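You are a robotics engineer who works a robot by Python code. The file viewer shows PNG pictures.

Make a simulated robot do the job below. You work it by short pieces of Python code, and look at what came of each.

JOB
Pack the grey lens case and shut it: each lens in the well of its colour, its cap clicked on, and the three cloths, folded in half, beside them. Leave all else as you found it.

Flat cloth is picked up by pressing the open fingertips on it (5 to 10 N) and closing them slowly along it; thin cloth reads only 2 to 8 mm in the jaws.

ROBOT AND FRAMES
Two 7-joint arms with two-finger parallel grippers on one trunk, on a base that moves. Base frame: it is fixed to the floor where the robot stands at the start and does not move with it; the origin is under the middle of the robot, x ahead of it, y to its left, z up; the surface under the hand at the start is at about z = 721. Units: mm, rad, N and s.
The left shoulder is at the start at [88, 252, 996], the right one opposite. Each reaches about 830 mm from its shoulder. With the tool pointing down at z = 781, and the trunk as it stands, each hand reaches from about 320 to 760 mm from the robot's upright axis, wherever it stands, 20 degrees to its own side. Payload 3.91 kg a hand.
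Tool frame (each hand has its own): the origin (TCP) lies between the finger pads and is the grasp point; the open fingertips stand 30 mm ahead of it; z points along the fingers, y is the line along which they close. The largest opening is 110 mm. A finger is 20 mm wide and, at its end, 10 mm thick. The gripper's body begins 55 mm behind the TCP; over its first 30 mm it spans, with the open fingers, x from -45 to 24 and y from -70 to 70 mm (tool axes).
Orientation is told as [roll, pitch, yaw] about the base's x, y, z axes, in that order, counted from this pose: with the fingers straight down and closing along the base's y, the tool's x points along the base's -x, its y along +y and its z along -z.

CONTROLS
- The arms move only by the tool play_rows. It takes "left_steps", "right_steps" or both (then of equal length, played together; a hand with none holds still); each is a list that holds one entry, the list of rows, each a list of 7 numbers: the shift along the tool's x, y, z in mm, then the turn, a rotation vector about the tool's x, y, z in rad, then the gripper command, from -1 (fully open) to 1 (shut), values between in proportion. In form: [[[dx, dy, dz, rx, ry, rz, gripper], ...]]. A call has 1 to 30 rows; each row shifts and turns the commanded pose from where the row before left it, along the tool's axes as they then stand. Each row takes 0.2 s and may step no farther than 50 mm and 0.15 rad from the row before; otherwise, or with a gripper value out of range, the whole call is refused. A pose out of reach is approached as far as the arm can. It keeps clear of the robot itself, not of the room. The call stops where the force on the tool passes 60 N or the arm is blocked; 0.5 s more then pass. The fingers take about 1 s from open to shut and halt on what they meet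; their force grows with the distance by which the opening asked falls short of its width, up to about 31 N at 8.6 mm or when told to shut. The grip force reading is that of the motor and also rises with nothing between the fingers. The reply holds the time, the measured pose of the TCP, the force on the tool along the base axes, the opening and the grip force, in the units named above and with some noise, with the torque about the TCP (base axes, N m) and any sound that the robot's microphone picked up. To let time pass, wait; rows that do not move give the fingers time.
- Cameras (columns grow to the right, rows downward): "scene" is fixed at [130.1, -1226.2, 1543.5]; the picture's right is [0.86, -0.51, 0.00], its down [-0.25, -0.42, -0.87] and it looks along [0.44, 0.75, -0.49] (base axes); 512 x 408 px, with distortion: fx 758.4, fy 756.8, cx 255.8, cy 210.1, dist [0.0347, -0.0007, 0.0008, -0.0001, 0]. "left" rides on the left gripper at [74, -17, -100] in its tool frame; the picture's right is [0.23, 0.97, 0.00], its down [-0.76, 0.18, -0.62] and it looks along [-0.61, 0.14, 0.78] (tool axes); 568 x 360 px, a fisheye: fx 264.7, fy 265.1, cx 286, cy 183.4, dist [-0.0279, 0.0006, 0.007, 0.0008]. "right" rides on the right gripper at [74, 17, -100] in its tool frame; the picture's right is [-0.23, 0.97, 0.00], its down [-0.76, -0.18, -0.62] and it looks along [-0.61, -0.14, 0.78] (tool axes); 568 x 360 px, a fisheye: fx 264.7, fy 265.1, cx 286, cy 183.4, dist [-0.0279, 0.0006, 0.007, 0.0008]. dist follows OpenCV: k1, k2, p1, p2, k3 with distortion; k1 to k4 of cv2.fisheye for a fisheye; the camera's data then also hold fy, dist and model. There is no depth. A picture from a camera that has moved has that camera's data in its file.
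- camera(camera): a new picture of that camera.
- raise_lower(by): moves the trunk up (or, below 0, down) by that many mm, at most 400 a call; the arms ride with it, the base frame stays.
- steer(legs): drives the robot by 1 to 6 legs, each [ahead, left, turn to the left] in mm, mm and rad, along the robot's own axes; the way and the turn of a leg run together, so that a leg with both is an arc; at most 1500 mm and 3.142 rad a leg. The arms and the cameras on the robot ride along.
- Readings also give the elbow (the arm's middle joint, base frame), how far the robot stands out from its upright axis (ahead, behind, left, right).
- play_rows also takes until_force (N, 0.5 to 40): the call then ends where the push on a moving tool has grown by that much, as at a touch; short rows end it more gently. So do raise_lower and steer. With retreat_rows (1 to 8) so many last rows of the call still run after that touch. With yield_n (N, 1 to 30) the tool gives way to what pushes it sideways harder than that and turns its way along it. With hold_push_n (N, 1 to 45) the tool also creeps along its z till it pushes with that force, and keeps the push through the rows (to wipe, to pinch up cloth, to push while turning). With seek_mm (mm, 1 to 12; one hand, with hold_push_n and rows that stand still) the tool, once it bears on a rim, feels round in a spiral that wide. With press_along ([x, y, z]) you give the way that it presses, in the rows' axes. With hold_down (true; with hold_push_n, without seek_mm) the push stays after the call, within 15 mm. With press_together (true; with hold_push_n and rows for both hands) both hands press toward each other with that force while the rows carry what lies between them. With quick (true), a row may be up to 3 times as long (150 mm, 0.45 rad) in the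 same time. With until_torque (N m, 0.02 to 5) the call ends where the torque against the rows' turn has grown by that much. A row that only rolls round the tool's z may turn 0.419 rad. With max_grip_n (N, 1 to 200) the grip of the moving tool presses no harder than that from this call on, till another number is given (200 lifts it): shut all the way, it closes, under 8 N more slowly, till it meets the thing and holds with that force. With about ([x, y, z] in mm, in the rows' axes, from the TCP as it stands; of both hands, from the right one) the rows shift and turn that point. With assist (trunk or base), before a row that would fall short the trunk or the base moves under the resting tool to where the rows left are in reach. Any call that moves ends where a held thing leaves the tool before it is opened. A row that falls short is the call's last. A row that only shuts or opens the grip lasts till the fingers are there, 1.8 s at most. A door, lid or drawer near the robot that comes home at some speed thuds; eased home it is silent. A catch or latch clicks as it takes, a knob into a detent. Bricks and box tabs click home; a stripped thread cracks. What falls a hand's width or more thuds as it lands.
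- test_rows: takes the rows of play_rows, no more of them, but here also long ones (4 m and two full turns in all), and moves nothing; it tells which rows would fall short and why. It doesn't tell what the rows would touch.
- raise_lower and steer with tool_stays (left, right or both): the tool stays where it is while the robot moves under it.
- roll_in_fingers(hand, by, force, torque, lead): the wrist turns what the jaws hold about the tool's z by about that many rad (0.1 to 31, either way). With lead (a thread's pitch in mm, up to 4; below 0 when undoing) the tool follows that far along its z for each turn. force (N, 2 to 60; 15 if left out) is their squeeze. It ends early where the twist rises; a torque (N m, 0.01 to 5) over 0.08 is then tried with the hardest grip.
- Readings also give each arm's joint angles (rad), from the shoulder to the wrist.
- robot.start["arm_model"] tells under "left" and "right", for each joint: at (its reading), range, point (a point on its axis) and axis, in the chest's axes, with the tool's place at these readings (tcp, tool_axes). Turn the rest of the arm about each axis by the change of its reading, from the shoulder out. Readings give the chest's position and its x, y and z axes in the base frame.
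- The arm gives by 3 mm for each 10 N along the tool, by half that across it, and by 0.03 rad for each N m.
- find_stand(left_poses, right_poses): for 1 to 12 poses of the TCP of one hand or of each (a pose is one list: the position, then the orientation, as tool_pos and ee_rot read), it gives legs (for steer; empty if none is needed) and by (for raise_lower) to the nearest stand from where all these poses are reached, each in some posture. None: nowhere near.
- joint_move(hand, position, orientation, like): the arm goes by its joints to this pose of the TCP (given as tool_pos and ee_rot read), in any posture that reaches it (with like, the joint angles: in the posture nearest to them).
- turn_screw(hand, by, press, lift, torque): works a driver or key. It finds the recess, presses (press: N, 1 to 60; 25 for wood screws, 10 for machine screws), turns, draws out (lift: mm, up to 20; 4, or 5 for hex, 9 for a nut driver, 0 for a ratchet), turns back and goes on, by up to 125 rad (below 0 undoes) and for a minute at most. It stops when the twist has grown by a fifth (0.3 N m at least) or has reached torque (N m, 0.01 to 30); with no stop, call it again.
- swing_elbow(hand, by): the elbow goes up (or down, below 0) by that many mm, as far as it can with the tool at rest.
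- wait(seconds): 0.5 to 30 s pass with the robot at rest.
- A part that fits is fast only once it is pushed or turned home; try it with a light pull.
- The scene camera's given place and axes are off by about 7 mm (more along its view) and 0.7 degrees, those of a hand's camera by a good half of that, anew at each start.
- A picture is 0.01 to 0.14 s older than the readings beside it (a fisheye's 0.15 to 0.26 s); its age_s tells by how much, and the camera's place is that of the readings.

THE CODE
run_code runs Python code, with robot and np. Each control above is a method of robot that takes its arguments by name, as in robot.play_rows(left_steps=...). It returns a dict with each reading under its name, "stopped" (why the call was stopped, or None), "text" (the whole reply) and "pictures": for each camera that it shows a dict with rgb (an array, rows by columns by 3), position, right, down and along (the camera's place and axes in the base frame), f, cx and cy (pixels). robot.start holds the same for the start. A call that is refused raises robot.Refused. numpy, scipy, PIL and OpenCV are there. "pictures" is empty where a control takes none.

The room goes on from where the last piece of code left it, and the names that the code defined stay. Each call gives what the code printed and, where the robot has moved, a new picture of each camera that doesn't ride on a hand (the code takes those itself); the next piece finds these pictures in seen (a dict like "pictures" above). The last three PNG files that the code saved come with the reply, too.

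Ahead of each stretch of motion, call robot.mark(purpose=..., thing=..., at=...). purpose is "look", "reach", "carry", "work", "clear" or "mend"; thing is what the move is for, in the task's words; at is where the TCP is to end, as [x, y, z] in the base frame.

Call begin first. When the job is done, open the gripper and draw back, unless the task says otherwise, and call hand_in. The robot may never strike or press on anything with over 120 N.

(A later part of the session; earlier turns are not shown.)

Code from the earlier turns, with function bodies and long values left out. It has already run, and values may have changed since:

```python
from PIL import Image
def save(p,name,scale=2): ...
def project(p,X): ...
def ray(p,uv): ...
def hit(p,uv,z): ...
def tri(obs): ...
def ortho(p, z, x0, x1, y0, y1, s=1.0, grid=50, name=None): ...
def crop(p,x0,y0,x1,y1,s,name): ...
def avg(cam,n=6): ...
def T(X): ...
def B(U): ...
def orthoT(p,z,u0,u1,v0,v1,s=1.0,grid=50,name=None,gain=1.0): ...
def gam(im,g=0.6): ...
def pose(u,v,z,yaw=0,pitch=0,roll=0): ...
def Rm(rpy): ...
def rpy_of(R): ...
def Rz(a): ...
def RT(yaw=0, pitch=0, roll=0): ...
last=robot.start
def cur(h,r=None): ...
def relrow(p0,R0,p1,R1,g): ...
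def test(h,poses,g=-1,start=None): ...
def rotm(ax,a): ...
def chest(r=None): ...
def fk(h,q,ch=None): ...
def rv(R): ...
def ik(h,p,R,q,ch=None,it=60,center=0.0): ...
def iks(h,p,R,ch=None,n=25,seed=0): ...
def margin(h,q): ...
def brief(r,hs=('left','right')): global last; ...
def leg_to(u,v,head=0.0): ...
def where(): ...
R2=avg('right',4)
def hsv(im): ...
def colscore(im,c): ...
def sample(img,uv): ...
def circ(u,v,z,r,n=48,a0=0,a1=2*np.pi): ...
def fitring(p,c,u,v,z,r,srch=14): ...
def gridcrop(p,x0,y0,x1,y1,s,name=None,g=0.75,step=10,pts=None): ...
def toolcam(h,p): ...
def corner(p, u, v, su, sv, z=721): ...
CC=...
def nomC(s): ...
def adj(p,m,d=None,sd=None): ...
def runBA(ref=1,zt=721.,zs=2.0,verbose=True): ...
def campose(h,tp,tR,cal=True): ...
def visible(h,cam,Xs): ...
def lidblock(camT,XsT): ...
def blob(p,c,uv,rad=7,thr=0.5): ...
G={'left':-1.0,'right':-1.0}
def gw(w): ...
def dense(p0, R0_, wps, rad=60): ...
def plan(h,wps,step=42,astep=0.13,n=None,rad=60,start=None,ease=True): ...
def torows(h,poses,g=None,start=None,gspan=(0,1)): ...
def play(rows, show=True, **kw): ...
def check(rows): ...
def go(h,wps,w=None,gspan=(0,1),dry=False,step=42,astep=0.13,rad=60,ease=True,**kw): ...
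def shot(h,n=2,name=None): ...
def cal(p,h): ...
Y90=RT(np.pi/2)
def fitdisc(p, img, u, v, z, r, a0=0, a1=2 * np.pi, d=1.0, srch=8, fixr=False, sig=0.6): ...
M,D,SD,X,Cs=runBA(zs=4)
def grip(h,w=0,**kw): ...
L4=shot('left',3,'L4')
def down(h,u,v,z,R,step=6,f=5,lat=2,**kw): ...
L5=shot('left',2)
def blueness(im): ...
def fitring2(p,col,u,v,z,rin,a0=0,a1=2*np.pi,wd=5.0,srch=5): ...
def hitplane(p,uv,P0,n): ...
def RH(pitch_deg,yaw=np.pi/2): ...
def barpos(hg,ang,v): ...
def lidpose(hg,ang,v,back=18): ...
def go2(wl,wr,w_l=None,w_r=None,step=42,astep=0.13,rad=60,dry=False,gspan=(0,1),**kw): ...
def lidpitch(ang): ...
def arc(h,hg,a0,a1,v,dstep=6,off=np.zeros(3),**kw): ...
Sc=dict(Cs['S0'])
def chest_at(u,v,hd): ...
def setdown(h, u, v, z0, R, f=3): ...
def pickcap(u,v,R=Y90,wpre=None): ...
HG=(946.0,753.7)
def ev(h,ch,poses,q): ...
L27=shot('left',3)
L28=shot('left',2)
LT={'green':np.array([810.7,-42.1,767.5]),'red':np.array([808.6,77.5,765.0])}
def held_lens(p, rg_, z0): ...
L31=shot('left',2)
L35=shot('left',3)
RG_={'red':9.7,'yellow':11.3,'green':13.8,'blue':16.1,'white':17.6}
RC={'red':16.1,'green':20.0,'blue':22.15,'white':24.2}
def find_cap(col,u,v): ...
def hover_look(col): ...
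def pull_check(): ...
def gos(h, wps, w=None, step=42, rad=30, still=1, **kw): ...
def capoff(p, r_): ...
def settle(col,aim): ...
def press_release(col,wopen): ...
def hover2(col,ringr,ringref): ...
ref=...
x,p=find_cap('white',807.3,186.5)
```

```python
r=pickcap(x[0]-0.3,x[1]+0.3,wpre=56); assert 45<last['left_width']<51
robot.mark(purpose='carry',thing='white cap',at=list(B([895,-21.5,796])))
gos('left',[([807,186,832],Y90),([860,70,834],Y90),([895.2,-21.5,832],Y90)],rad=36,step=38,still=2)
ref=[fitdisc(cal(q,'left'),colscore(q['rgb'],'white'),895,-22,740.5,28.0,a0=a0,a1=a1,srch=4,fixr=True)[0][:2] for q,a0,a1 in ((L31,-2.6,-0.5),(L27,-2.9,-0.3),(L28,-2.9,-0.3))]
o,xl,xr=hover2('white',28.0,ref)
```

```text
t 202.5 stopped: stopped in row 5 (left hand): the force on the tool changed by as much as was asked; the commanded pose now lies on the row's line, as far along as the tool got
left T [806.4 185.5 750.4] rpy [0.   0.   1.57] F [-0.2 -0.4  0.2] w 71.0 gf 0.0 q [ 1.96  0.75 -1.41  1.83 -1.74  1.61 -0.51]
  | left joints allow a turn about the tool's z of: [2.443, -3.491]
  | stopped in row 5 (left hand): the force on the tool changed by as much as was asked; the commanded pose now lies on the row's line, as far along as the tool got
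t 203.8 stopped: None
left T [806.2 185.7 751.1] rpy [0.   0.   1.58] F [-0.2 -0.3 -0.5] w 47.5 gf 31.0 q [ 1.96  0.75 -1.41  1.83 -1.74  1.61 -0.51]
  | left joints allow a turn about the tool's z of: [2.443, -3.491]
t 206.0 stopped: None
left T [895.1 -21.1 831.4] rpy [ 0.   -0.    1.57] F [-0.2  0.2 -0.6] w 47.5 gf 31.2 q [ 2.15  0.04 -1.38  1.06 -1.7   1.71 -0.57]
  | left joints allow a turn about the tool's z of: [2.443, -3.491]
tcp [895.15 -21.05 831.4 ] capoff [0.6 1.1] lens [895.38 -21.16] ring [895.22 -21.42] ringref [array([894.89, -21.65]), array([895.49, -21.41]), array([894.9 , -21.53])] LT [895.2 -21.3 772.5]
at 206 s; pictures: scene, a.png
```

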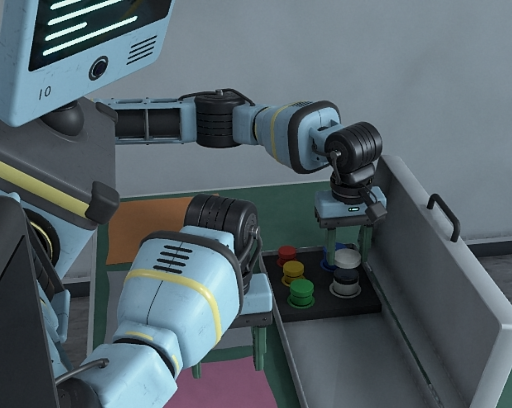

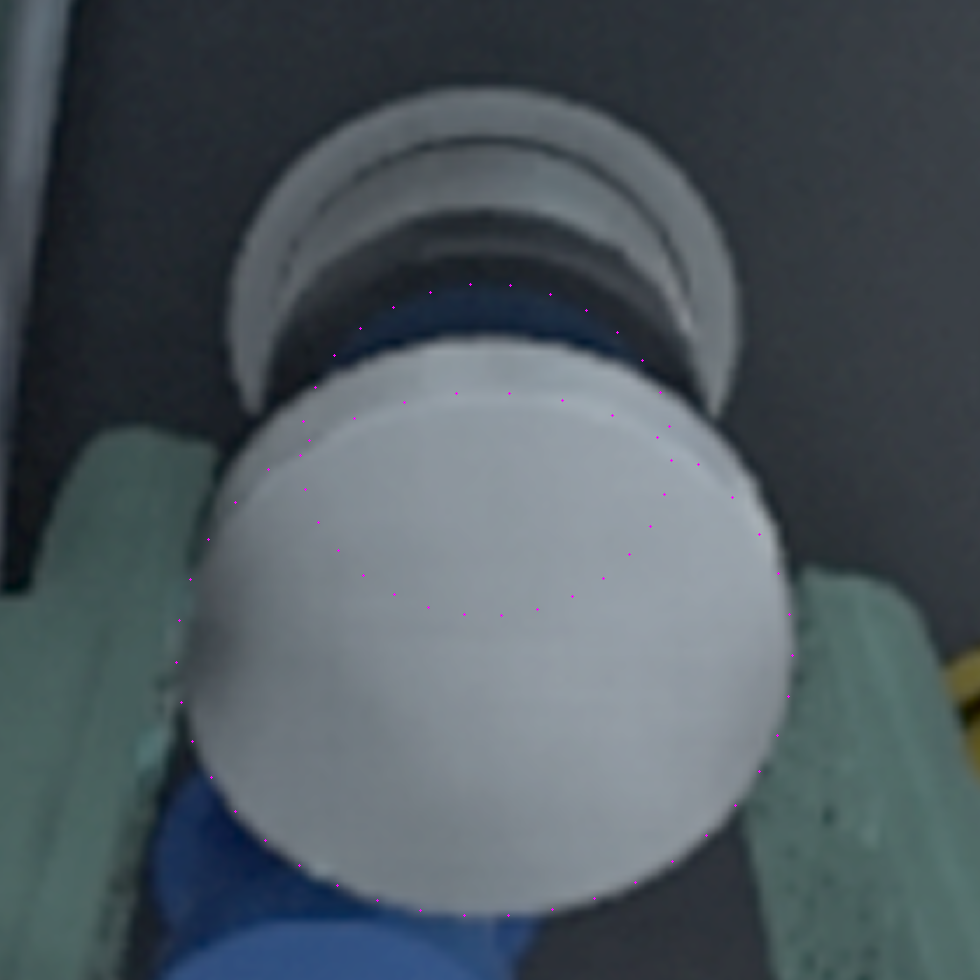

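```python
robot.mark(purpose='work',thing='white cap',at=list(B([895,-22.3,796])))
r=settle('white',(895.0,-22.3))
p=shot('left',2); gridcrop(p,220,55,360,195,5,'a.png',g=0.6,step=0); print(capoff(p,24.1))
```

```text
t 208.1 stopped: stopped in row 8 (left hand): the force on the tool changed by as much as was asked; the commanded pose now lies on the row's line, as far along as the tool got
left T [895.3 -22.8 801.2] rpy [0.   0.   1.58] F [ 0.1 -0.5  0.3] w 47.5 gf 31.0 q [ 2.11  0.04 -1.41  1.06 -1.73  1.67 -0.56]
  | left joints allow a turn about the tool's z of: [2.443, -3.665]
  | stopped in row 8 (left hand): the force on the tool changed by as much as was asked; the commanded pose now lies on the row's line, as far along as the tool got
below rim by 2.1 M [ 40.29 -48.75 -10.  ]
[0.15 0.95]
at 208 s; pictures: scene, a.png
```

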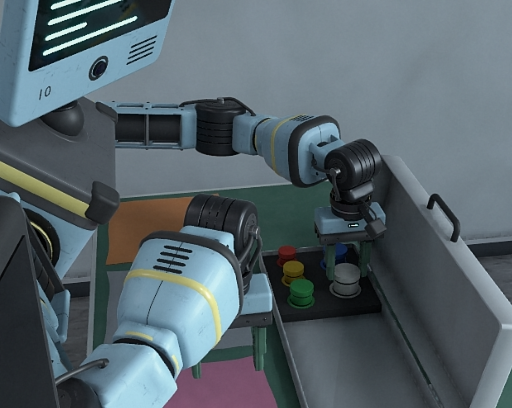

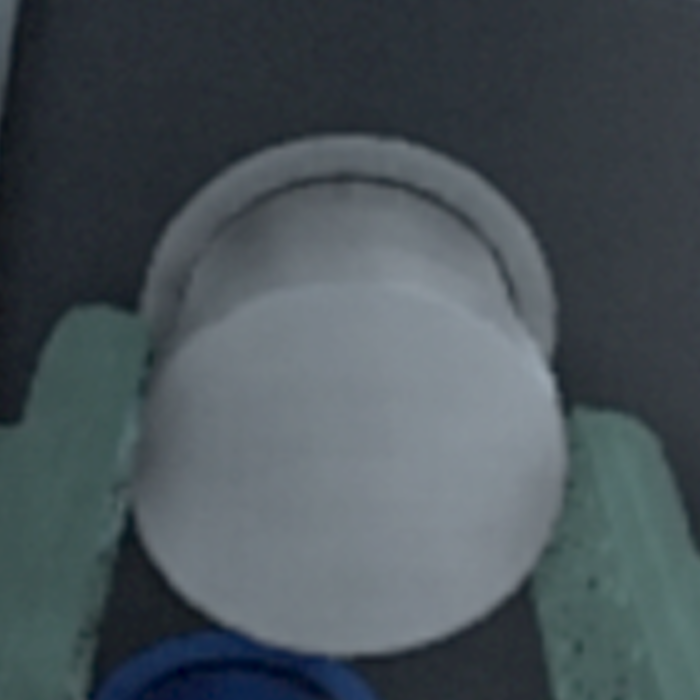

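```python
press_release('white',64)
for k in CC: print(k,T(X[k])[:2],end='; ')
orthoT(cal(R2,'right'),722,430,1000,-450,0,2,50,'a.png',1.2)
orthoT(Cs['L1'],745,740,980,-430,-40,3,20,'b.png',1.3)
orthoT(Cs['S0'],720,440,760,-260,440,1.8,50,'c.png',1.3)
```

```text
t 209.5 stopped: None
left T [895.1 -23.2 799.9] rpy [-0.    0.    1.57] F [ 0.9 -0.6 20.3] w 47.5 gf 30.3 q [ 2.1   0.04 -1.41  1.06 -1.73  1.66 -0.56]
  | left joints allow a turn about the tool's z of: [2.443, -3.665]
  | heard: snap
t 210.6 stopped: None
left T [894.9 -21.9 801.4] rpy [0.   0.   1.58] F [-0.4 -0.5 -2.1] w 47.5 gf 30.7 q [ 2.11  0.05 -1.41  1.07 -1.73  1.66 -0.56]
  | left joints allow a turn about the tool's z of: [2.443, -3.665]
lifted 1.5 Fz -2.1
t 211.3 stopped: None
  | left joints allow a turn about the tool's z of: [2.443, -3.665]
oNL [466.48 410.68]; oNR [469.06 157.62]; oFL [720.54 407.7 ]; oFR [723.22 158.61]; gNL [470.96 135.14]; gNR [ 461.06 -115.55]; gFL [725.26 122.18]; gFR [ 715.24 -128.63]; pNL [ 464.91 -149.78]; pNR [ 463.33 -399.84]; pFL [ 719.61 -153.61]; pFR [ 718.29 -404.58];
at 211 s; pictures: scene, a.png, b.png, c.png
```

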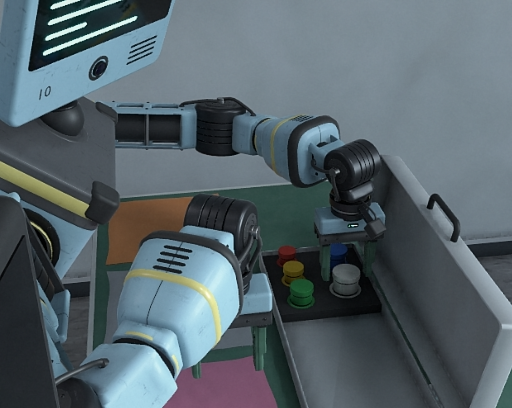

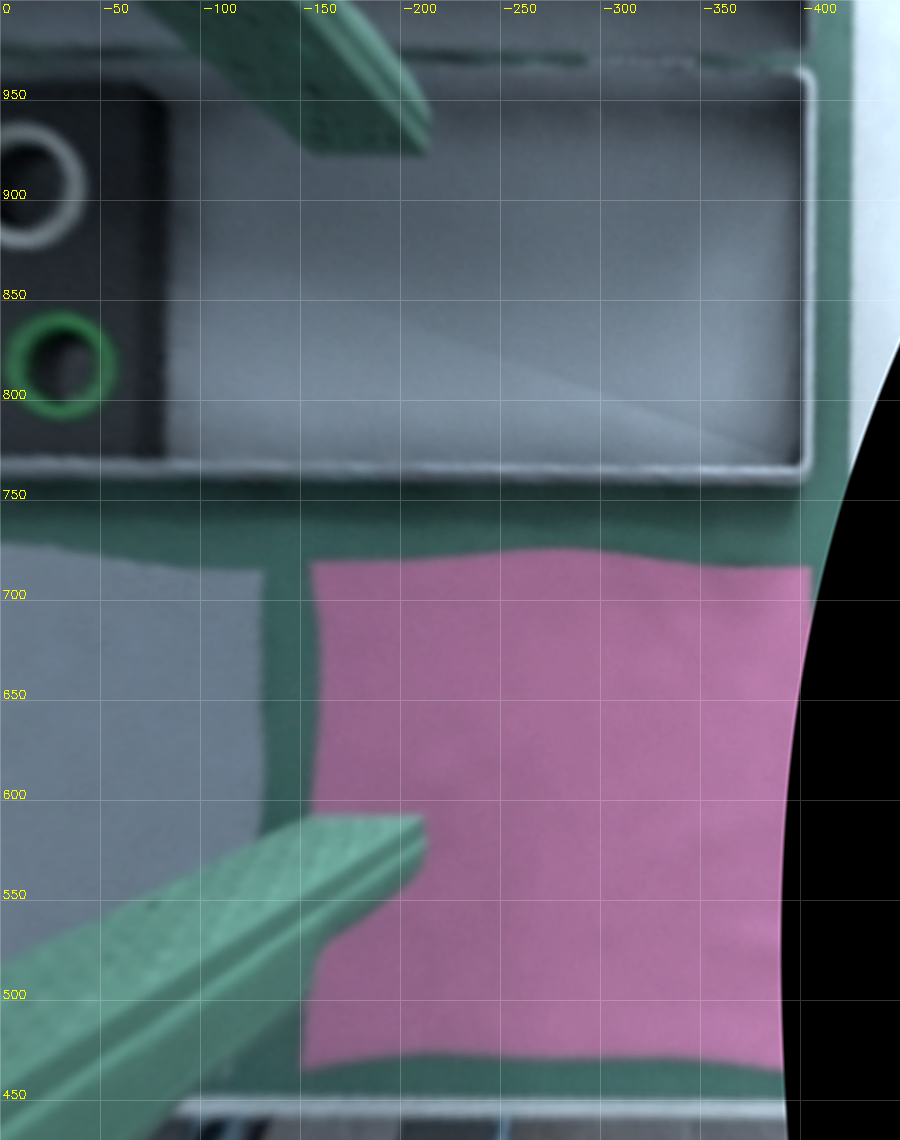

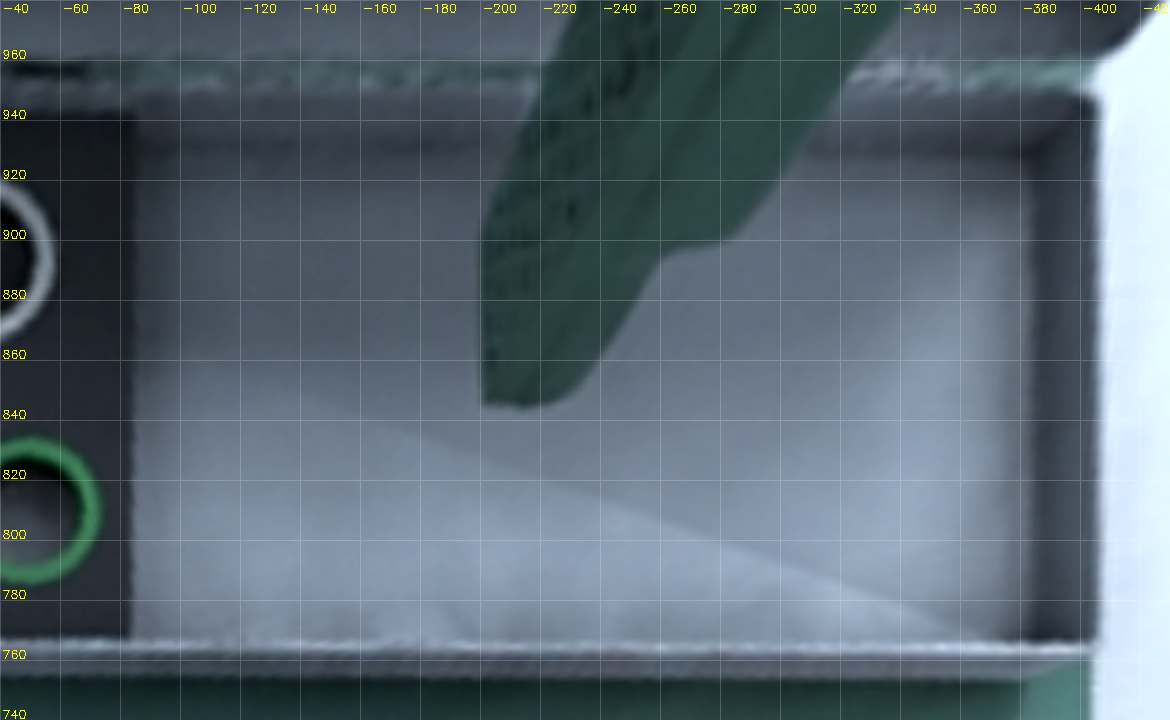

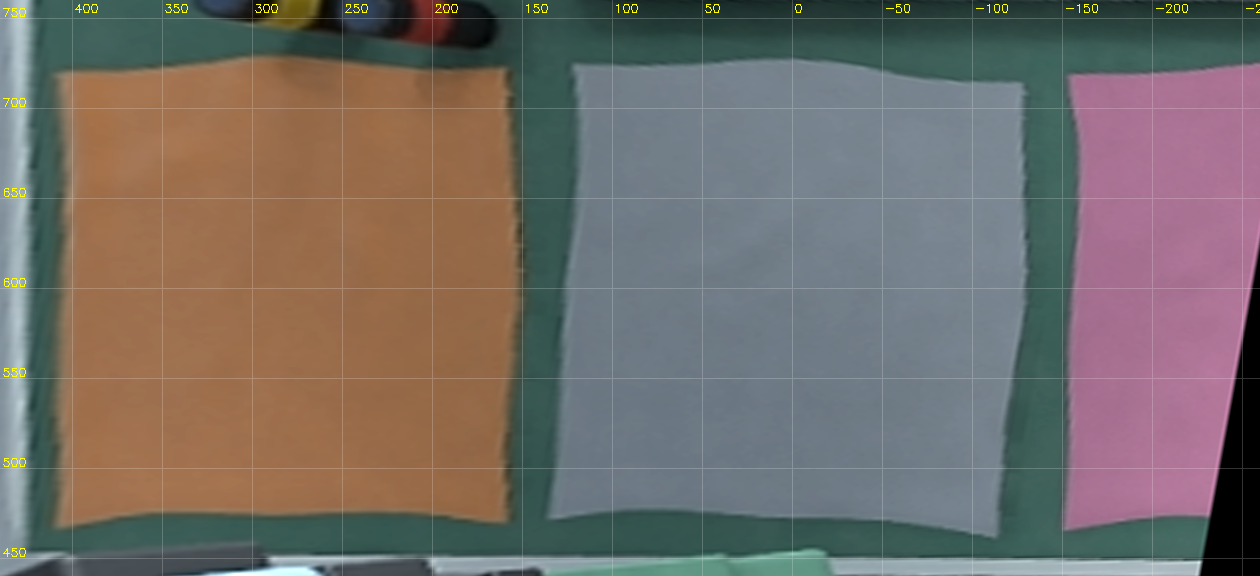

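```python
def tips2tcp(U,R): return np.array(U,float)-30*T(R[:,2])
HS=94
CL={'orange':(594,289,0.0),'grey':(592,7,0.035),'pink':(591,-271,0.005)}
def pinchposes(n,z):
    u,v,s=CL[n]; R=RT(np.pi/2-s); return {'left':([u+s*HS,v+HS,z],R),'right':([u-s*HS,v-HS,z],R)}
def layposes(u,z,pit,vc=-235):
    R=RH(pit); return {'left':(tips2tcp([u,vc+HS,z],R),R),'right':(tips2tcp([u,vc-HS,z],R),R)}
qL=np.array(last['left_joint angles']); qR=np.array(last['right_joint angles'])
for u0,v0 in ((255,170),(255,210),(255,250)):
    ch=chest_at(u0,v0,0); ps=[pinchposes('orange',750),pinchposes('orange',900)]
    print(u0,v0,'L',ev('left',ch,[p['left'] for p in ps],qL),'R',ev('right',ch,[p['right'] for p in ps],qR))
for u0 in (240,260):
  for v0 in (-120,-150,-180):
    ch=chest_at(u0,v0,0); ps=[pinchposes('grey',750),pinchposes('pink',750),pinchposes('pink',900),layposes(935,870,25),layposes(820,738,32)]
    print(u0,v0,'L',ev('left',ch,[p['left'] for p in ps],qL),'R',ev('right',ch,[p['right'] for p in ps]+[(barpos(HG,101,-150)-18*T(RH(32)[:,2]),RH(32)),lidpose(HG,0,-150)],qR))
```

```text
255 170 L 0/0.02 0/0.05 R 0/0.44 0/0.42
255 210 L 0/0.05 0/0.08 R 0/0.33 0/0.37
255 250 L 0/0.10 0/0.13 R 0/0.24 0/0.27
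240 -120 L 0/0.07 0/0.46 0/0.44 0/0.41 0/0.57 R 0/0.49 0/0.04 0/0.08 0/0.55 0/0.47 0/0.33 0/0.46
240 -150 L 0/0.07 0/0.48 0/0.44 0/0.50 0/0.63 R 0/0.44 0/0.05 0/0.10 0/0.54 0/0.48 0/0.20 0/0.48
240 -180 L 0/0.07 0/0.40 0/0.43 0/0.59 0/0.63 R 0/0.35 0/0.07 0/0.11 0/0.54 0/0.51 9/0.13 0/0.48
260 -120 L 3/0.02 0/0.44 0/0.45 0/0.45 0/0.57 R 0/0.43 8/0.02 0/0.02 0/0.54 0/0.39 0/0.42 0/0.39
260 -150 L 5/0.02 0/0.43 0/0.44 0/0.54 0/0.61 R 0/0.42 6/0.02 0/0.03 0/0.53 0/0.41 0/0.32 0/0.47
260 -180 L 3/0.02 0/0.35 0/0.38 0/0.57 0/0.60 R 0/0.34 1/0.02 0/0.05 0/0.52 0/0.44 0/0.19 0/0.47
at 211 s; pictures: none, as the robot has not moved
```

```python
pp=pinchposes('orange',820); x,y,h=last['robot x, y, heading']; rb=T([x,y,0]); sh=np.array([rb[0]-230,rb[1]-250,0])
robot.mark(purpose='reach',thing='orange cloth',at=list(B(pinchposes('orange',750)['left'][0])))
r=go2([([895,-22,838],Y90),([800,70,845],Y90),(pp['left'][0]+sh,Y90)],[([645,-250,870],Y90),(pp['right'][0]+sh,Y90)],44,44,rad=30,step=38,gspan=(0.35,1))
assert r is not None and not r['stopped']
r=brief(robot.steer(legs=[leg_to(230,250,0)])); where(); STANDNO=4
L40=shot('left',3); R40=shot('right',3)
a=orthoT(cal(L40,'left'),720.5,430,770,120,450,2,20,None,1.3); b=orthoT(cal(R40,'right'),720.5,430,770,120,450,2,20,None,1.3); Image.fromarray(np.hstack([a,b])).save('a.png')
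```

```text
t 213.8 stopped: None
left T [648.3 117.2 819.8] rpy [-0.    0.    1.56] F [-0.  -0.8 -0.7] w 44.3 gf 0.0 q [ 2.03  0.68 -1.34  2.37 -1.58  1.75  0.09]
right T [647.9 -71.8 820. ] rpy [ 0.   -0.    1.57] F [-0.2 -0.2  0. ] w 44.0 gf 0.1 q [ 2.3   0.42 -1.61  2.22  1.65 -1.51  0.23]
  | left joints allow a turn about the tool's z of: [2.967, -2.793]
  | right joints allow a turn about the tool's z of: [2.793, -3.142]
t 216.8 stopped: None
left T [595.  379.2 819.8] rpy [-0.    0.    1.56] F [-0.1 -0.3 -0.3] w 44.3 gf 0.2 q [ 2.03  0.68 -1.34  2.36 -1.58  1.75  0.09]
right T [593.8 189.6 820. ] rpy [ 0.   -0.    1.56] F [ 0.1  0.1 -0.2] w 44.0 gf 0.1 q [ 2.3   0.42 -1.61  2.22  1.65 -1.51  0.23]
robot T [232.45 245.36] head -0.001 chest [ 303.2   244.84 1006.3 ] out [460.0, 320.0, 500.0, 420.0]
at 217 s; pictures: scene, a.png
```

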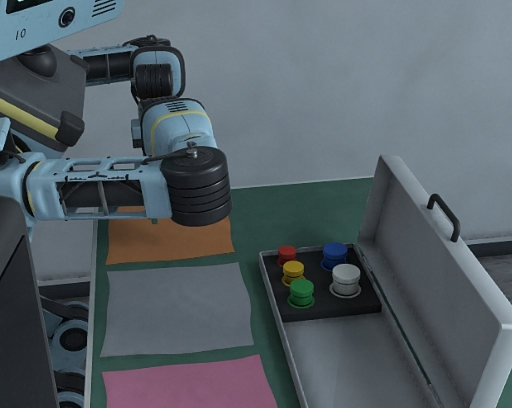

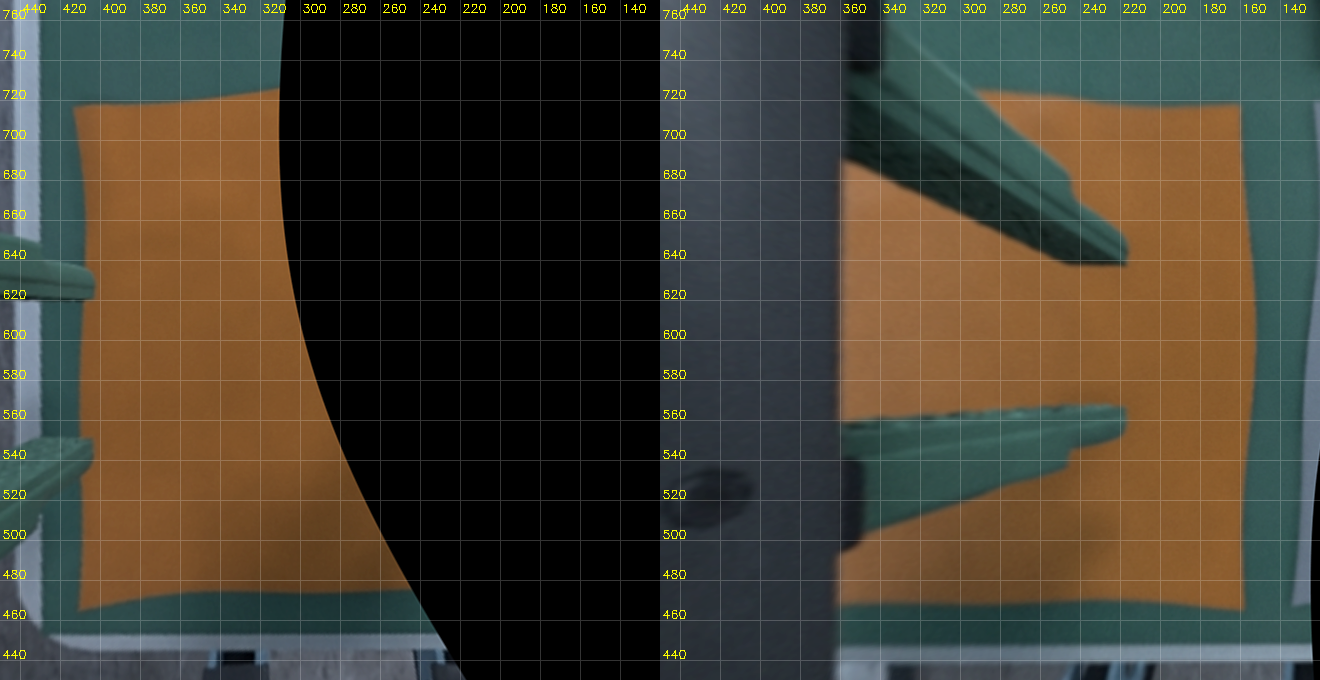

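```python
def still(n,g): return [[0,0,0,0,0,0,g] for i in range(n)]
def press_cloth(pl,pr,R=Y90):
    r=go2([(pl,R)],[(pr,R)],step=22); assert r is not None and not r['stopped']
    r=play({'left':still(5,G['left']),'right':still(5,G['right'])},hold_push_n=7); return r
r=press_cloth([593.5,378,756],[592,187,756])
```

```text
t 218.1 stopped: None
left T [593.2 378.8 756. ] rpy [ 0.   -0.    1.57] F [-0.3 -0.4 -0.2] w 44.3 gf 0.1 q [ 1.9   0.69 -1.44  2.35 -1.78  1.69  0.07]
right T [592.3 187.7 756.2] rpy [ 0.   -0.    1.57] F [-0.2  0.2 -0.3] w 44.0 gf 0.1 q [ 2.18  0.42 -1.72  2.22  1.47 -1.45  0.23]
  | left joints allow a turn about the tool's z of: [2.967, -2.967]
  | right joints allow a turn about the tool's z of: [2.793, -3.142]
t 219.3 stopped: None
left T [593.5 378.9 752.5] rpy [ 0.   -0.    1.57] F [-0.3  0.2  7.7] w 44.3 gf 0.0 q [ 1.89  0.69 -1.45  2.35 -1.79  1.68  0.06]
right T [592.  188.  753.6] rpy [ 0.   -0.    1.57] F [ 1.4 -0.9  7.4] w 43.7 gf 0.0 q [ 2.18  0.42 -1.73  2.22  1.46 -1.45  0.23]
  | left joints allow a turn about the tool's z of: [3.142, -2.967]
  | right joints allow a turn about the tool's z of: [2.793, -3.142]
at 219 s; pictures: scene
```

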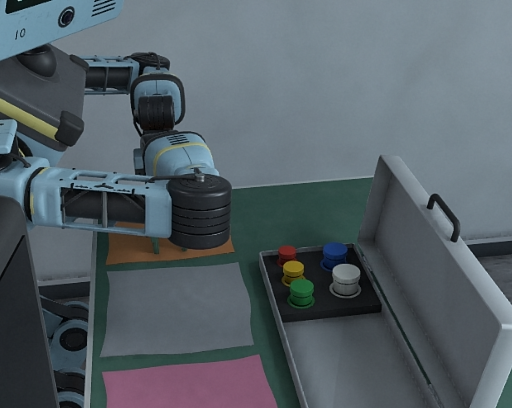

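```python
def pinch():
    ws=[39,34,29,24,19,14,8,0,0,0]
    rows=[[0,0,0,0,0,0,gw(w)] for w in ws]
    return play({'left':rows,'right':[list(x) for x in rows]},hold_push_n=7,max_grip_n=200)
r=pinch()
L41=shot('left',2); R41=shot('right',2); save(L41,'a.png',1.7); save(R41,'b.png',1.7)
```

```text
t 227.7 stopped: None
left T [593.1 378.5 752.5] rpy [-0.    0.    1.57] F [-0.2  0.   7.2] w 2.2 gf 22.7 q [ 1.89  0.69 -1.45  2.35 -1.8   1.68  0.07]
right T [592.  188.3 753.6] rpy [ 0.   -0.    1.57] F [-0.4  1.4  6.5] w 2.4 gf 12.6 q [ 2.18  0.42 -1.72  2.22  1.45 -1.45  0.23]
  | left joints allow a turn about the tool's z of: [3.142, -2.967]
  | right joints allow a turn about the tool's z of: [2.793, -3.142]
at 228 s; pictures: scene, a.png, b.png
```

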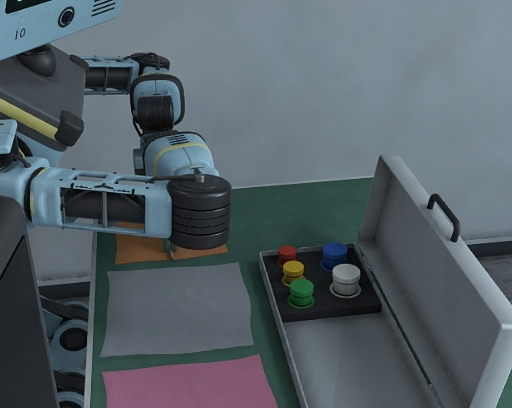

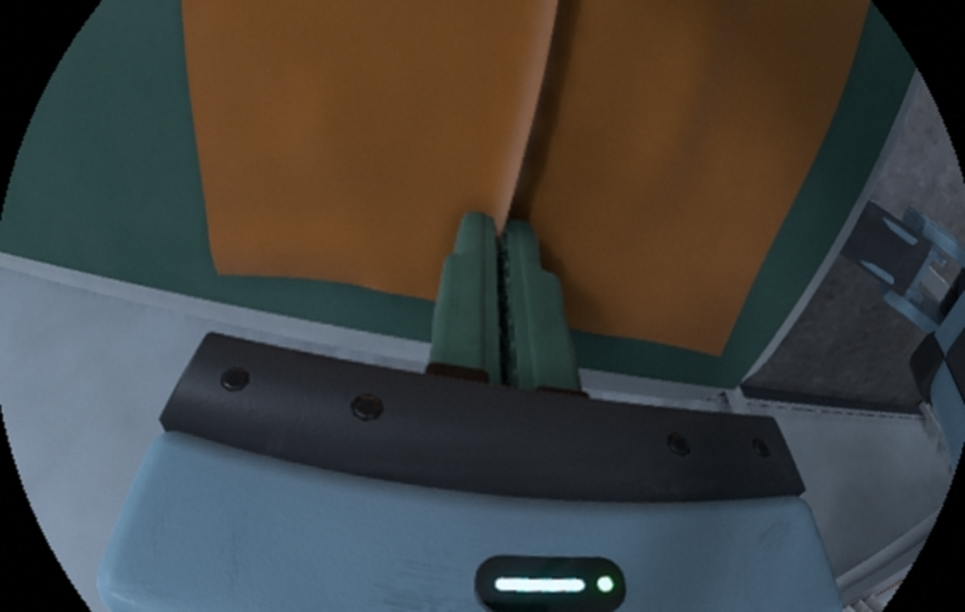

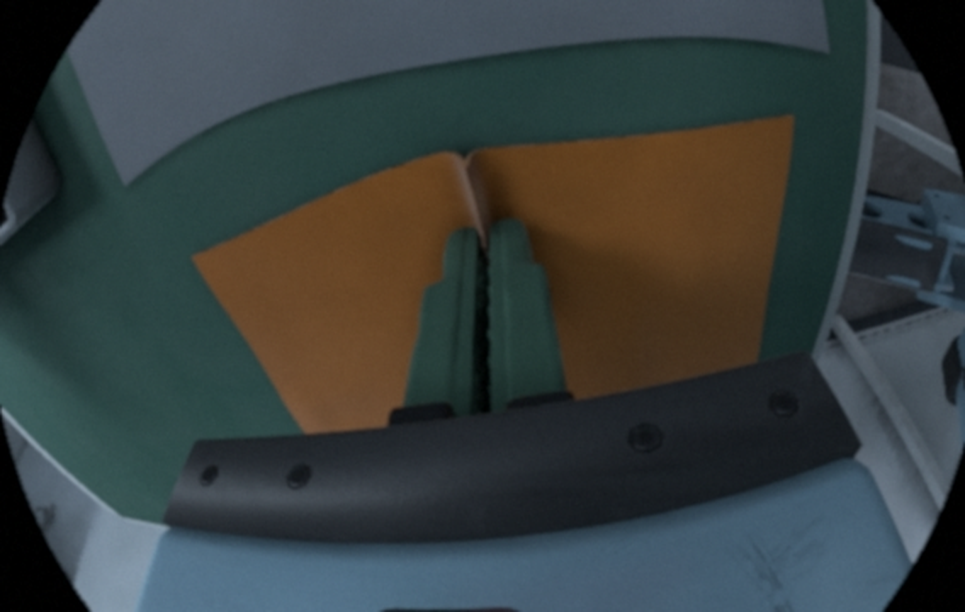

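```python
robot.mark(purpose='work',thing='orange cloth, fold in half',at=list(B([593,378.5,900])))
r=go2([([593.3,378.5,900],Y90)],[([592,188.3,901],Y90)],step=20)
L42=shot('left',2); R42=shot('right',2); save(L42,'a.png',1.7); save(R42,'b.png',1.7); gridcrop(avg('scene',3),90,120,260,290,5,'c.png',step=0)
```

```text
t 230.0 stopped: None
left T [593.6 378.8 897.5] rpy [0.   0.   1.57] F [ 0.3 -0.5 -0.7] w 2.2 gf 22.5 q [ 2.28  0.67 -1.32  2.32 -1.31  1.74  0.11]
right T [591.7 188.8 897. ] rpy [0.   0.   1.57] F [-0.3  0.1 -0.3] w 2.4 gf 12.5 q [ 2.4   0.42 -1.46  2.19  1.84 -1.62  0.21]
  | left joints allow a turn about the tool's z of: [3.142, -2.967]
  | right joints allow a turn about the tool's z of: [2.967, -3.142]
at 231 s; pictures: scene, a.png, b.png, c.png
```

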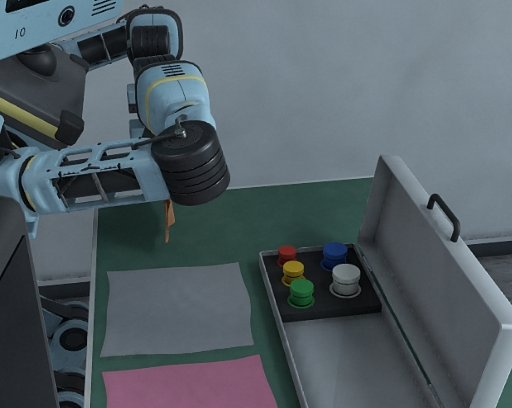

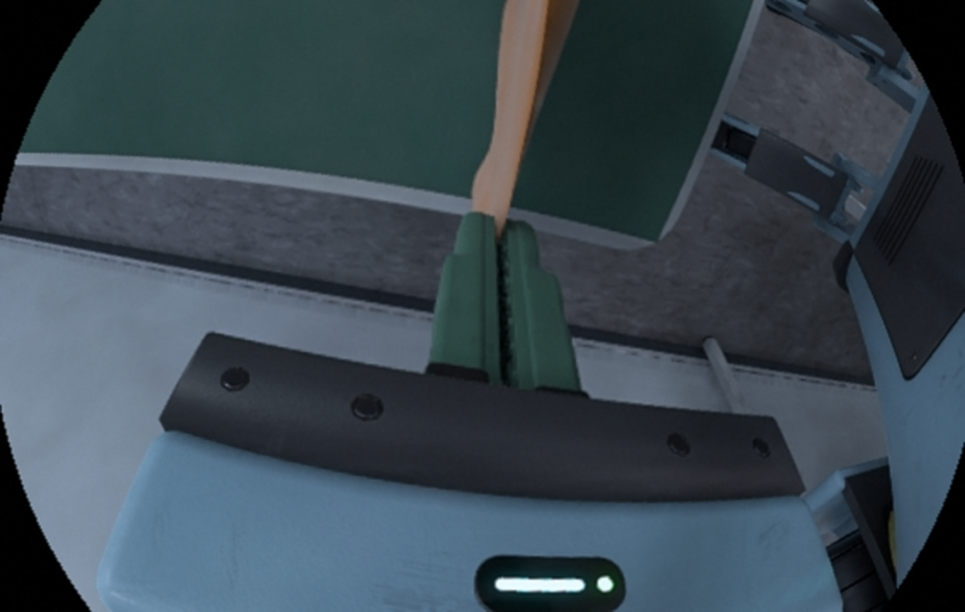

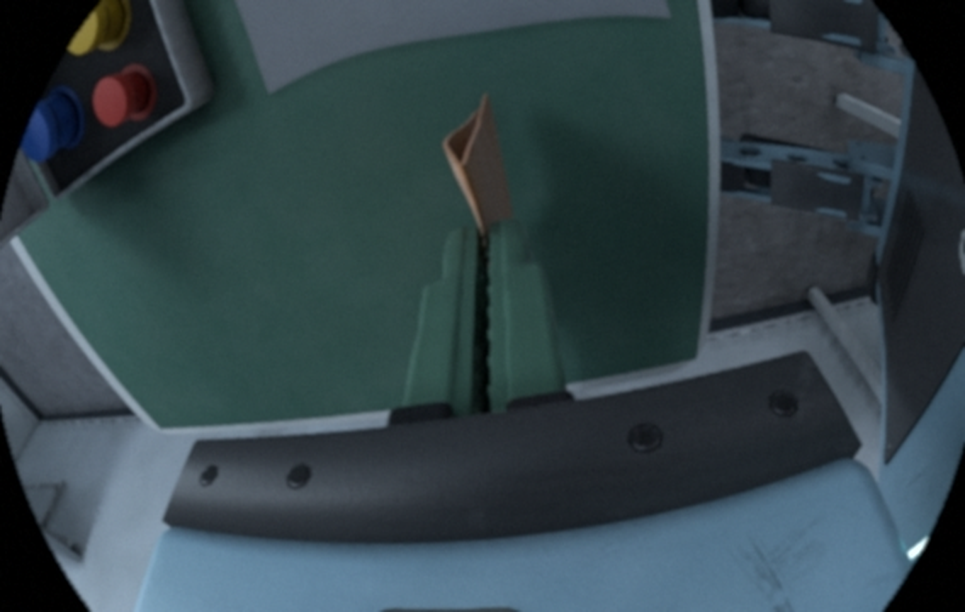

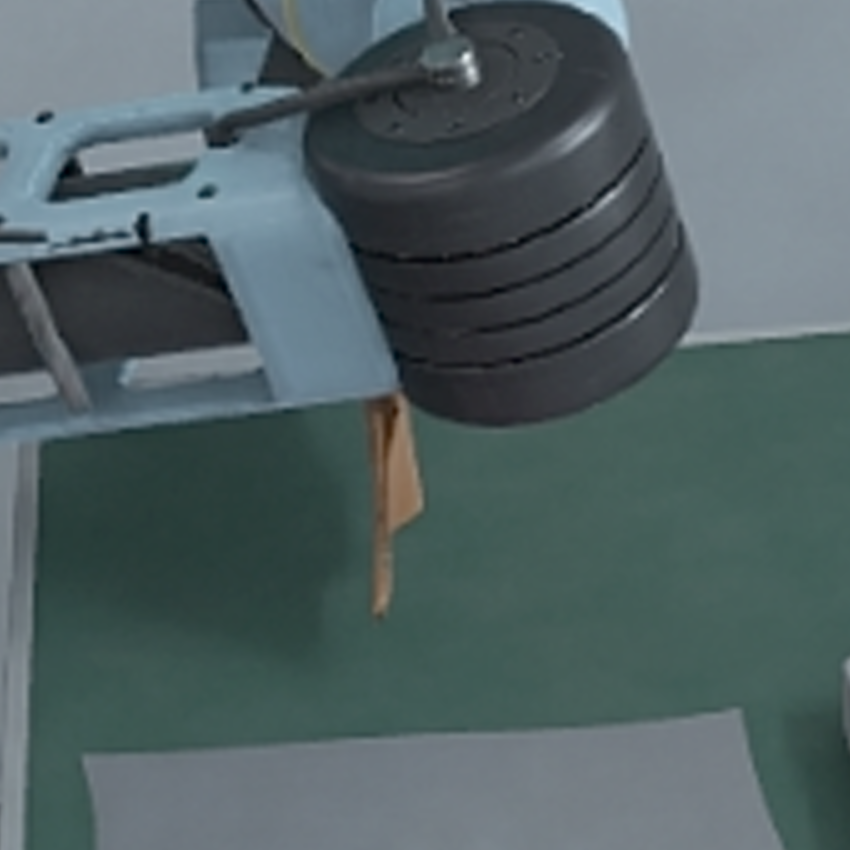

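```python
Xx,e=tri([(Sc,(166,243.3)),(cal(R42,'right'),(286.5,55.5))]); print('corner',T(Xx),e,T(cur('right')[0]))
print(T(hit(cal(R42,'right'),(286.5,55.5),762)))
robot.mark(purpose='carry',thing='orange cloth',at=list(B([810,-141,765])))
r=brief(robot.steer(legs=[leg_to(232,-115,0)])); where(); STANDNO=5
def laypath(zf,uend=822,vc=-235,Lh=107):
    # tips: over the back of the compartment, then down and toward the robot
    return [(930,zf+Lh+28,18),(928,zf+Lh+2,20),(906,zf+Lh-12,22),(uend+22,zf+32,30),(uend,zf+13,32)]
HS=95
pts=laypath(724)
W={h:[layposes(*p)[h] for p in pts] for h in ('left','right')}
pre={h:[layposes(760,885,8)[h],layposes(930,885,18)[h]] for h in W}
go2(pre['left']+W['left'],pre['right']+W['right'],dry=True,step=30)
```

```text
corner [587.68 162.9  751.89] [array([-1. ,  0.1]), array([-2.1,  0.5])] [591.72 188.83 897.  ]
[585.37 160.94 762.  ]
t 234.2 stopped: None
left T [593.1  14.8 897.7] rpy [ 0.   -0.    1.57] F [-0.  -1.1 -0.5] w 2.2 gf 22.7 q [ 2.28  0.67 -1.32  2.31 -1.31  1.75  0.11]
right T [ 590.6 -175.2  896.9] rpy [0.   0.   1.57] F [-0.  -0.2  0. ] w 2.4 gf 12.9 q [ 2.4   0.42 -1.46  2.19  1.84 -1.62  0.21]
robot T [ 232.46 -115.64] head 0.001 chest [ 301.96 -117.93 1007.5 ] out [460.0, 320.0, 500.0, 420.0]
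21 every row is in reach
at 234 s; pictures: scene
```

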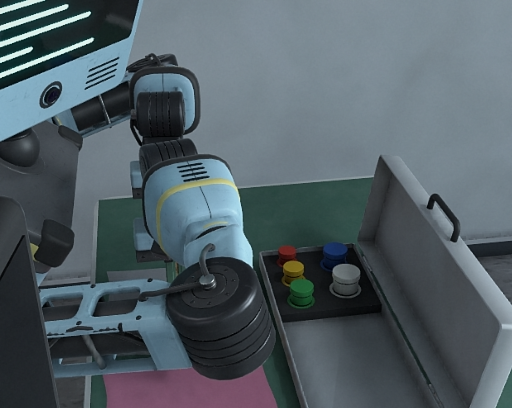

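```python
def both(seq,**kw): return go2([s['left'] for s in seq],[s['right'] for s in seq],**kw)
r=both([layposes(760,880,8),layposes(921,875,18),layposes(921,850,18)],step=26,rad=40)
L43=shot('left',2); R43=shot('right',2); S43=avg('scene',3); save(L43,'a.png',1.7); save(R43,'b.png',1.7); gridcrop(S43,260,220,512,408,4,'c.png',step=20)
```

```text
t 238.2 stopped: None
left T [ 911.5 -138.7  878.2] rpy [-0.31  0.    1.57] F [ 0.2 -1.6 -0.5] w 2.2 gf 22.4 q [ 2.28 -0.04 -1.5   0.89 -1.8   1.49 -0.63]
right T [ 912.  -328.6  878.4] rpy [-0.31  0.    1.57] F [-0.2  1.1 -0.5] w 2.4 gf 12.6 q [ 2.29  0.56 -1.53  1.32  1.41 -1.45 -0.8 ]
  | left joints allow a turn about the tool's z of: [2.269, -3.665]
  | right joints allow a turn about the tool's z of: [3.84, -2.094]
at 239 s; pictures: scene, a.png, b.png, c.png
```

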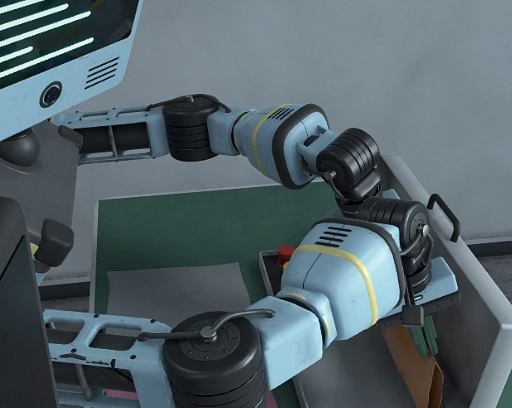

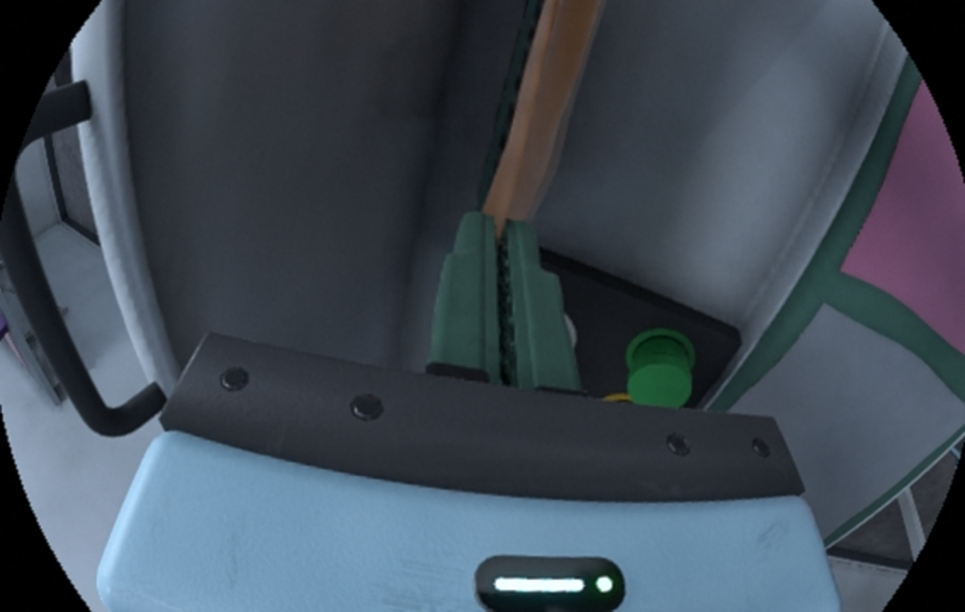

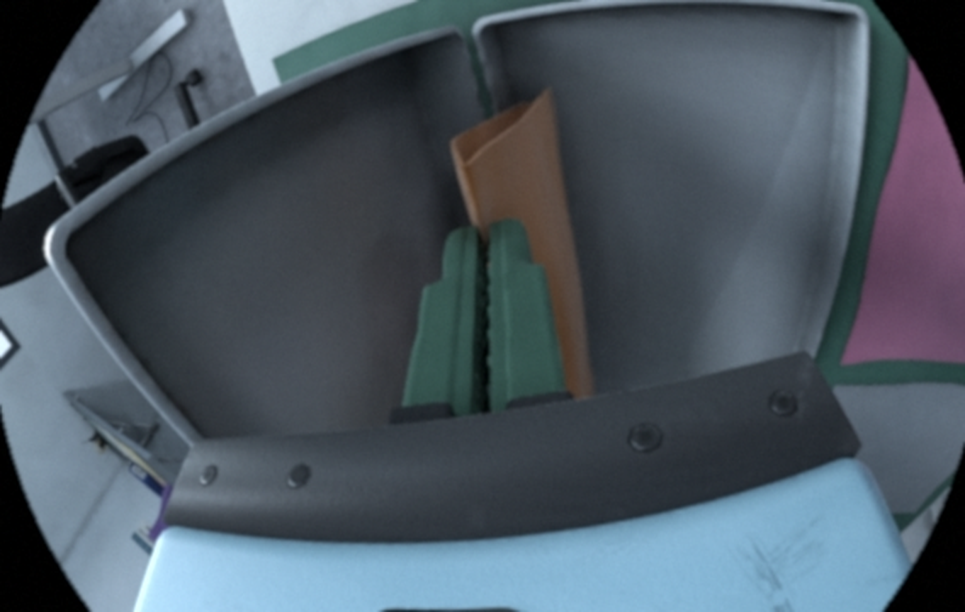

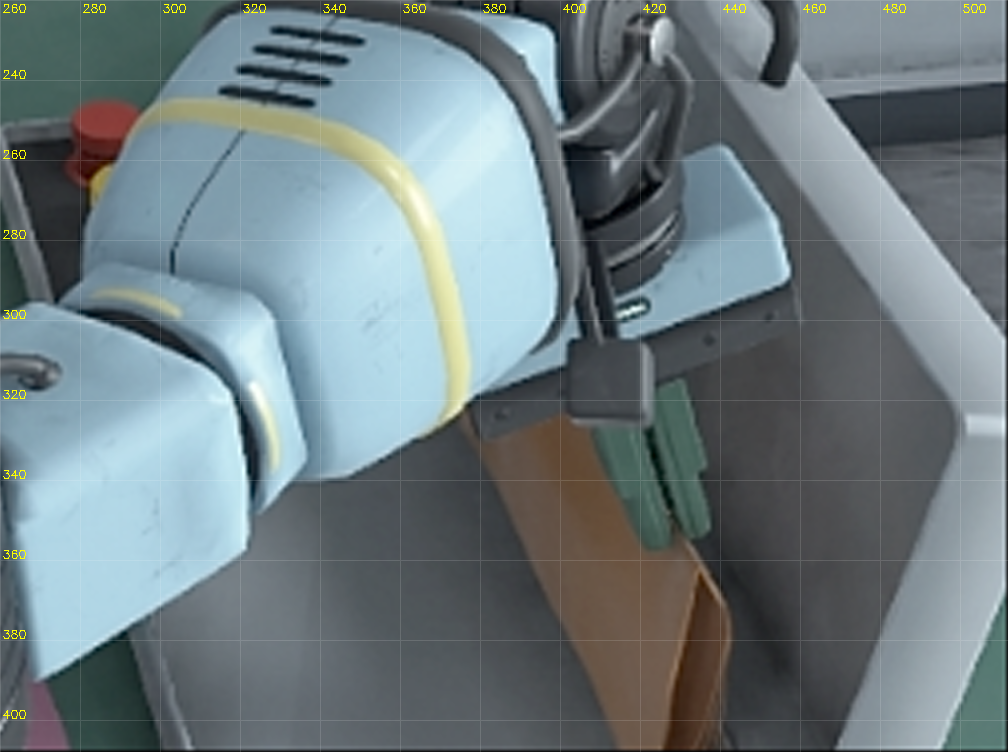

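```python
c=cal(R43,'right'); tail=T(hit(c,(323.5,52),738)); print(tail,T(hit(c,(348,230),742)))
assert 905<tail[0]<942
robot.mark(purpose='carry',thing='orange cloth',at=list(B(layposes(818,737,32)['left'][0])))
r=both([layposes(917,835,19),layposes(897,820,21),layposes(836,757,30),layposes(818,738,32)],step=11,rad=20,until_force=None) if False else both([layposes(917,835,19),layposes(897,820,21),layposes(836,757,30),layposes(818,738,32)],step=11,rad=20)
L44=shot('left',2); R44=shot('right',2); S44=avg('scene',3); save(L44,'a.png',1.7); save(R44,'b.png',1.7); gridcrop(S44,260,220,512,408,4,'c.png',step=0)
```

```text
[ 917.03 -352.88  738.  ] [ 917.19 -126.57  742.  ]
t 242.9 stopped: None
left T [ 801.6 -139.8  764.1] rpy [-0.56  0.    1.57] F [ 0.  -2.6 -0.3] w 2.2 gf 23.0 q [ 2.15  0.17 -1.72  1.66 -2.2   1.4   0.03]
right T [ 802.2 -330.   764. ] rpy [-0.56 -0.01  1.57] F [-0.   2.6  0.8] w 2.4 gf 12.5 q [ 2.08  0.85 -1.65  2.02  0.89 -1.26 -0.28]
  | left joints allow a turn about the tool's z of: [3.316, -3.491]
  | right joints allow a turn about the tool's z of: [4.712, -3.142]
at 243 s; pictures: scene, a.png, b.png, c.png
```

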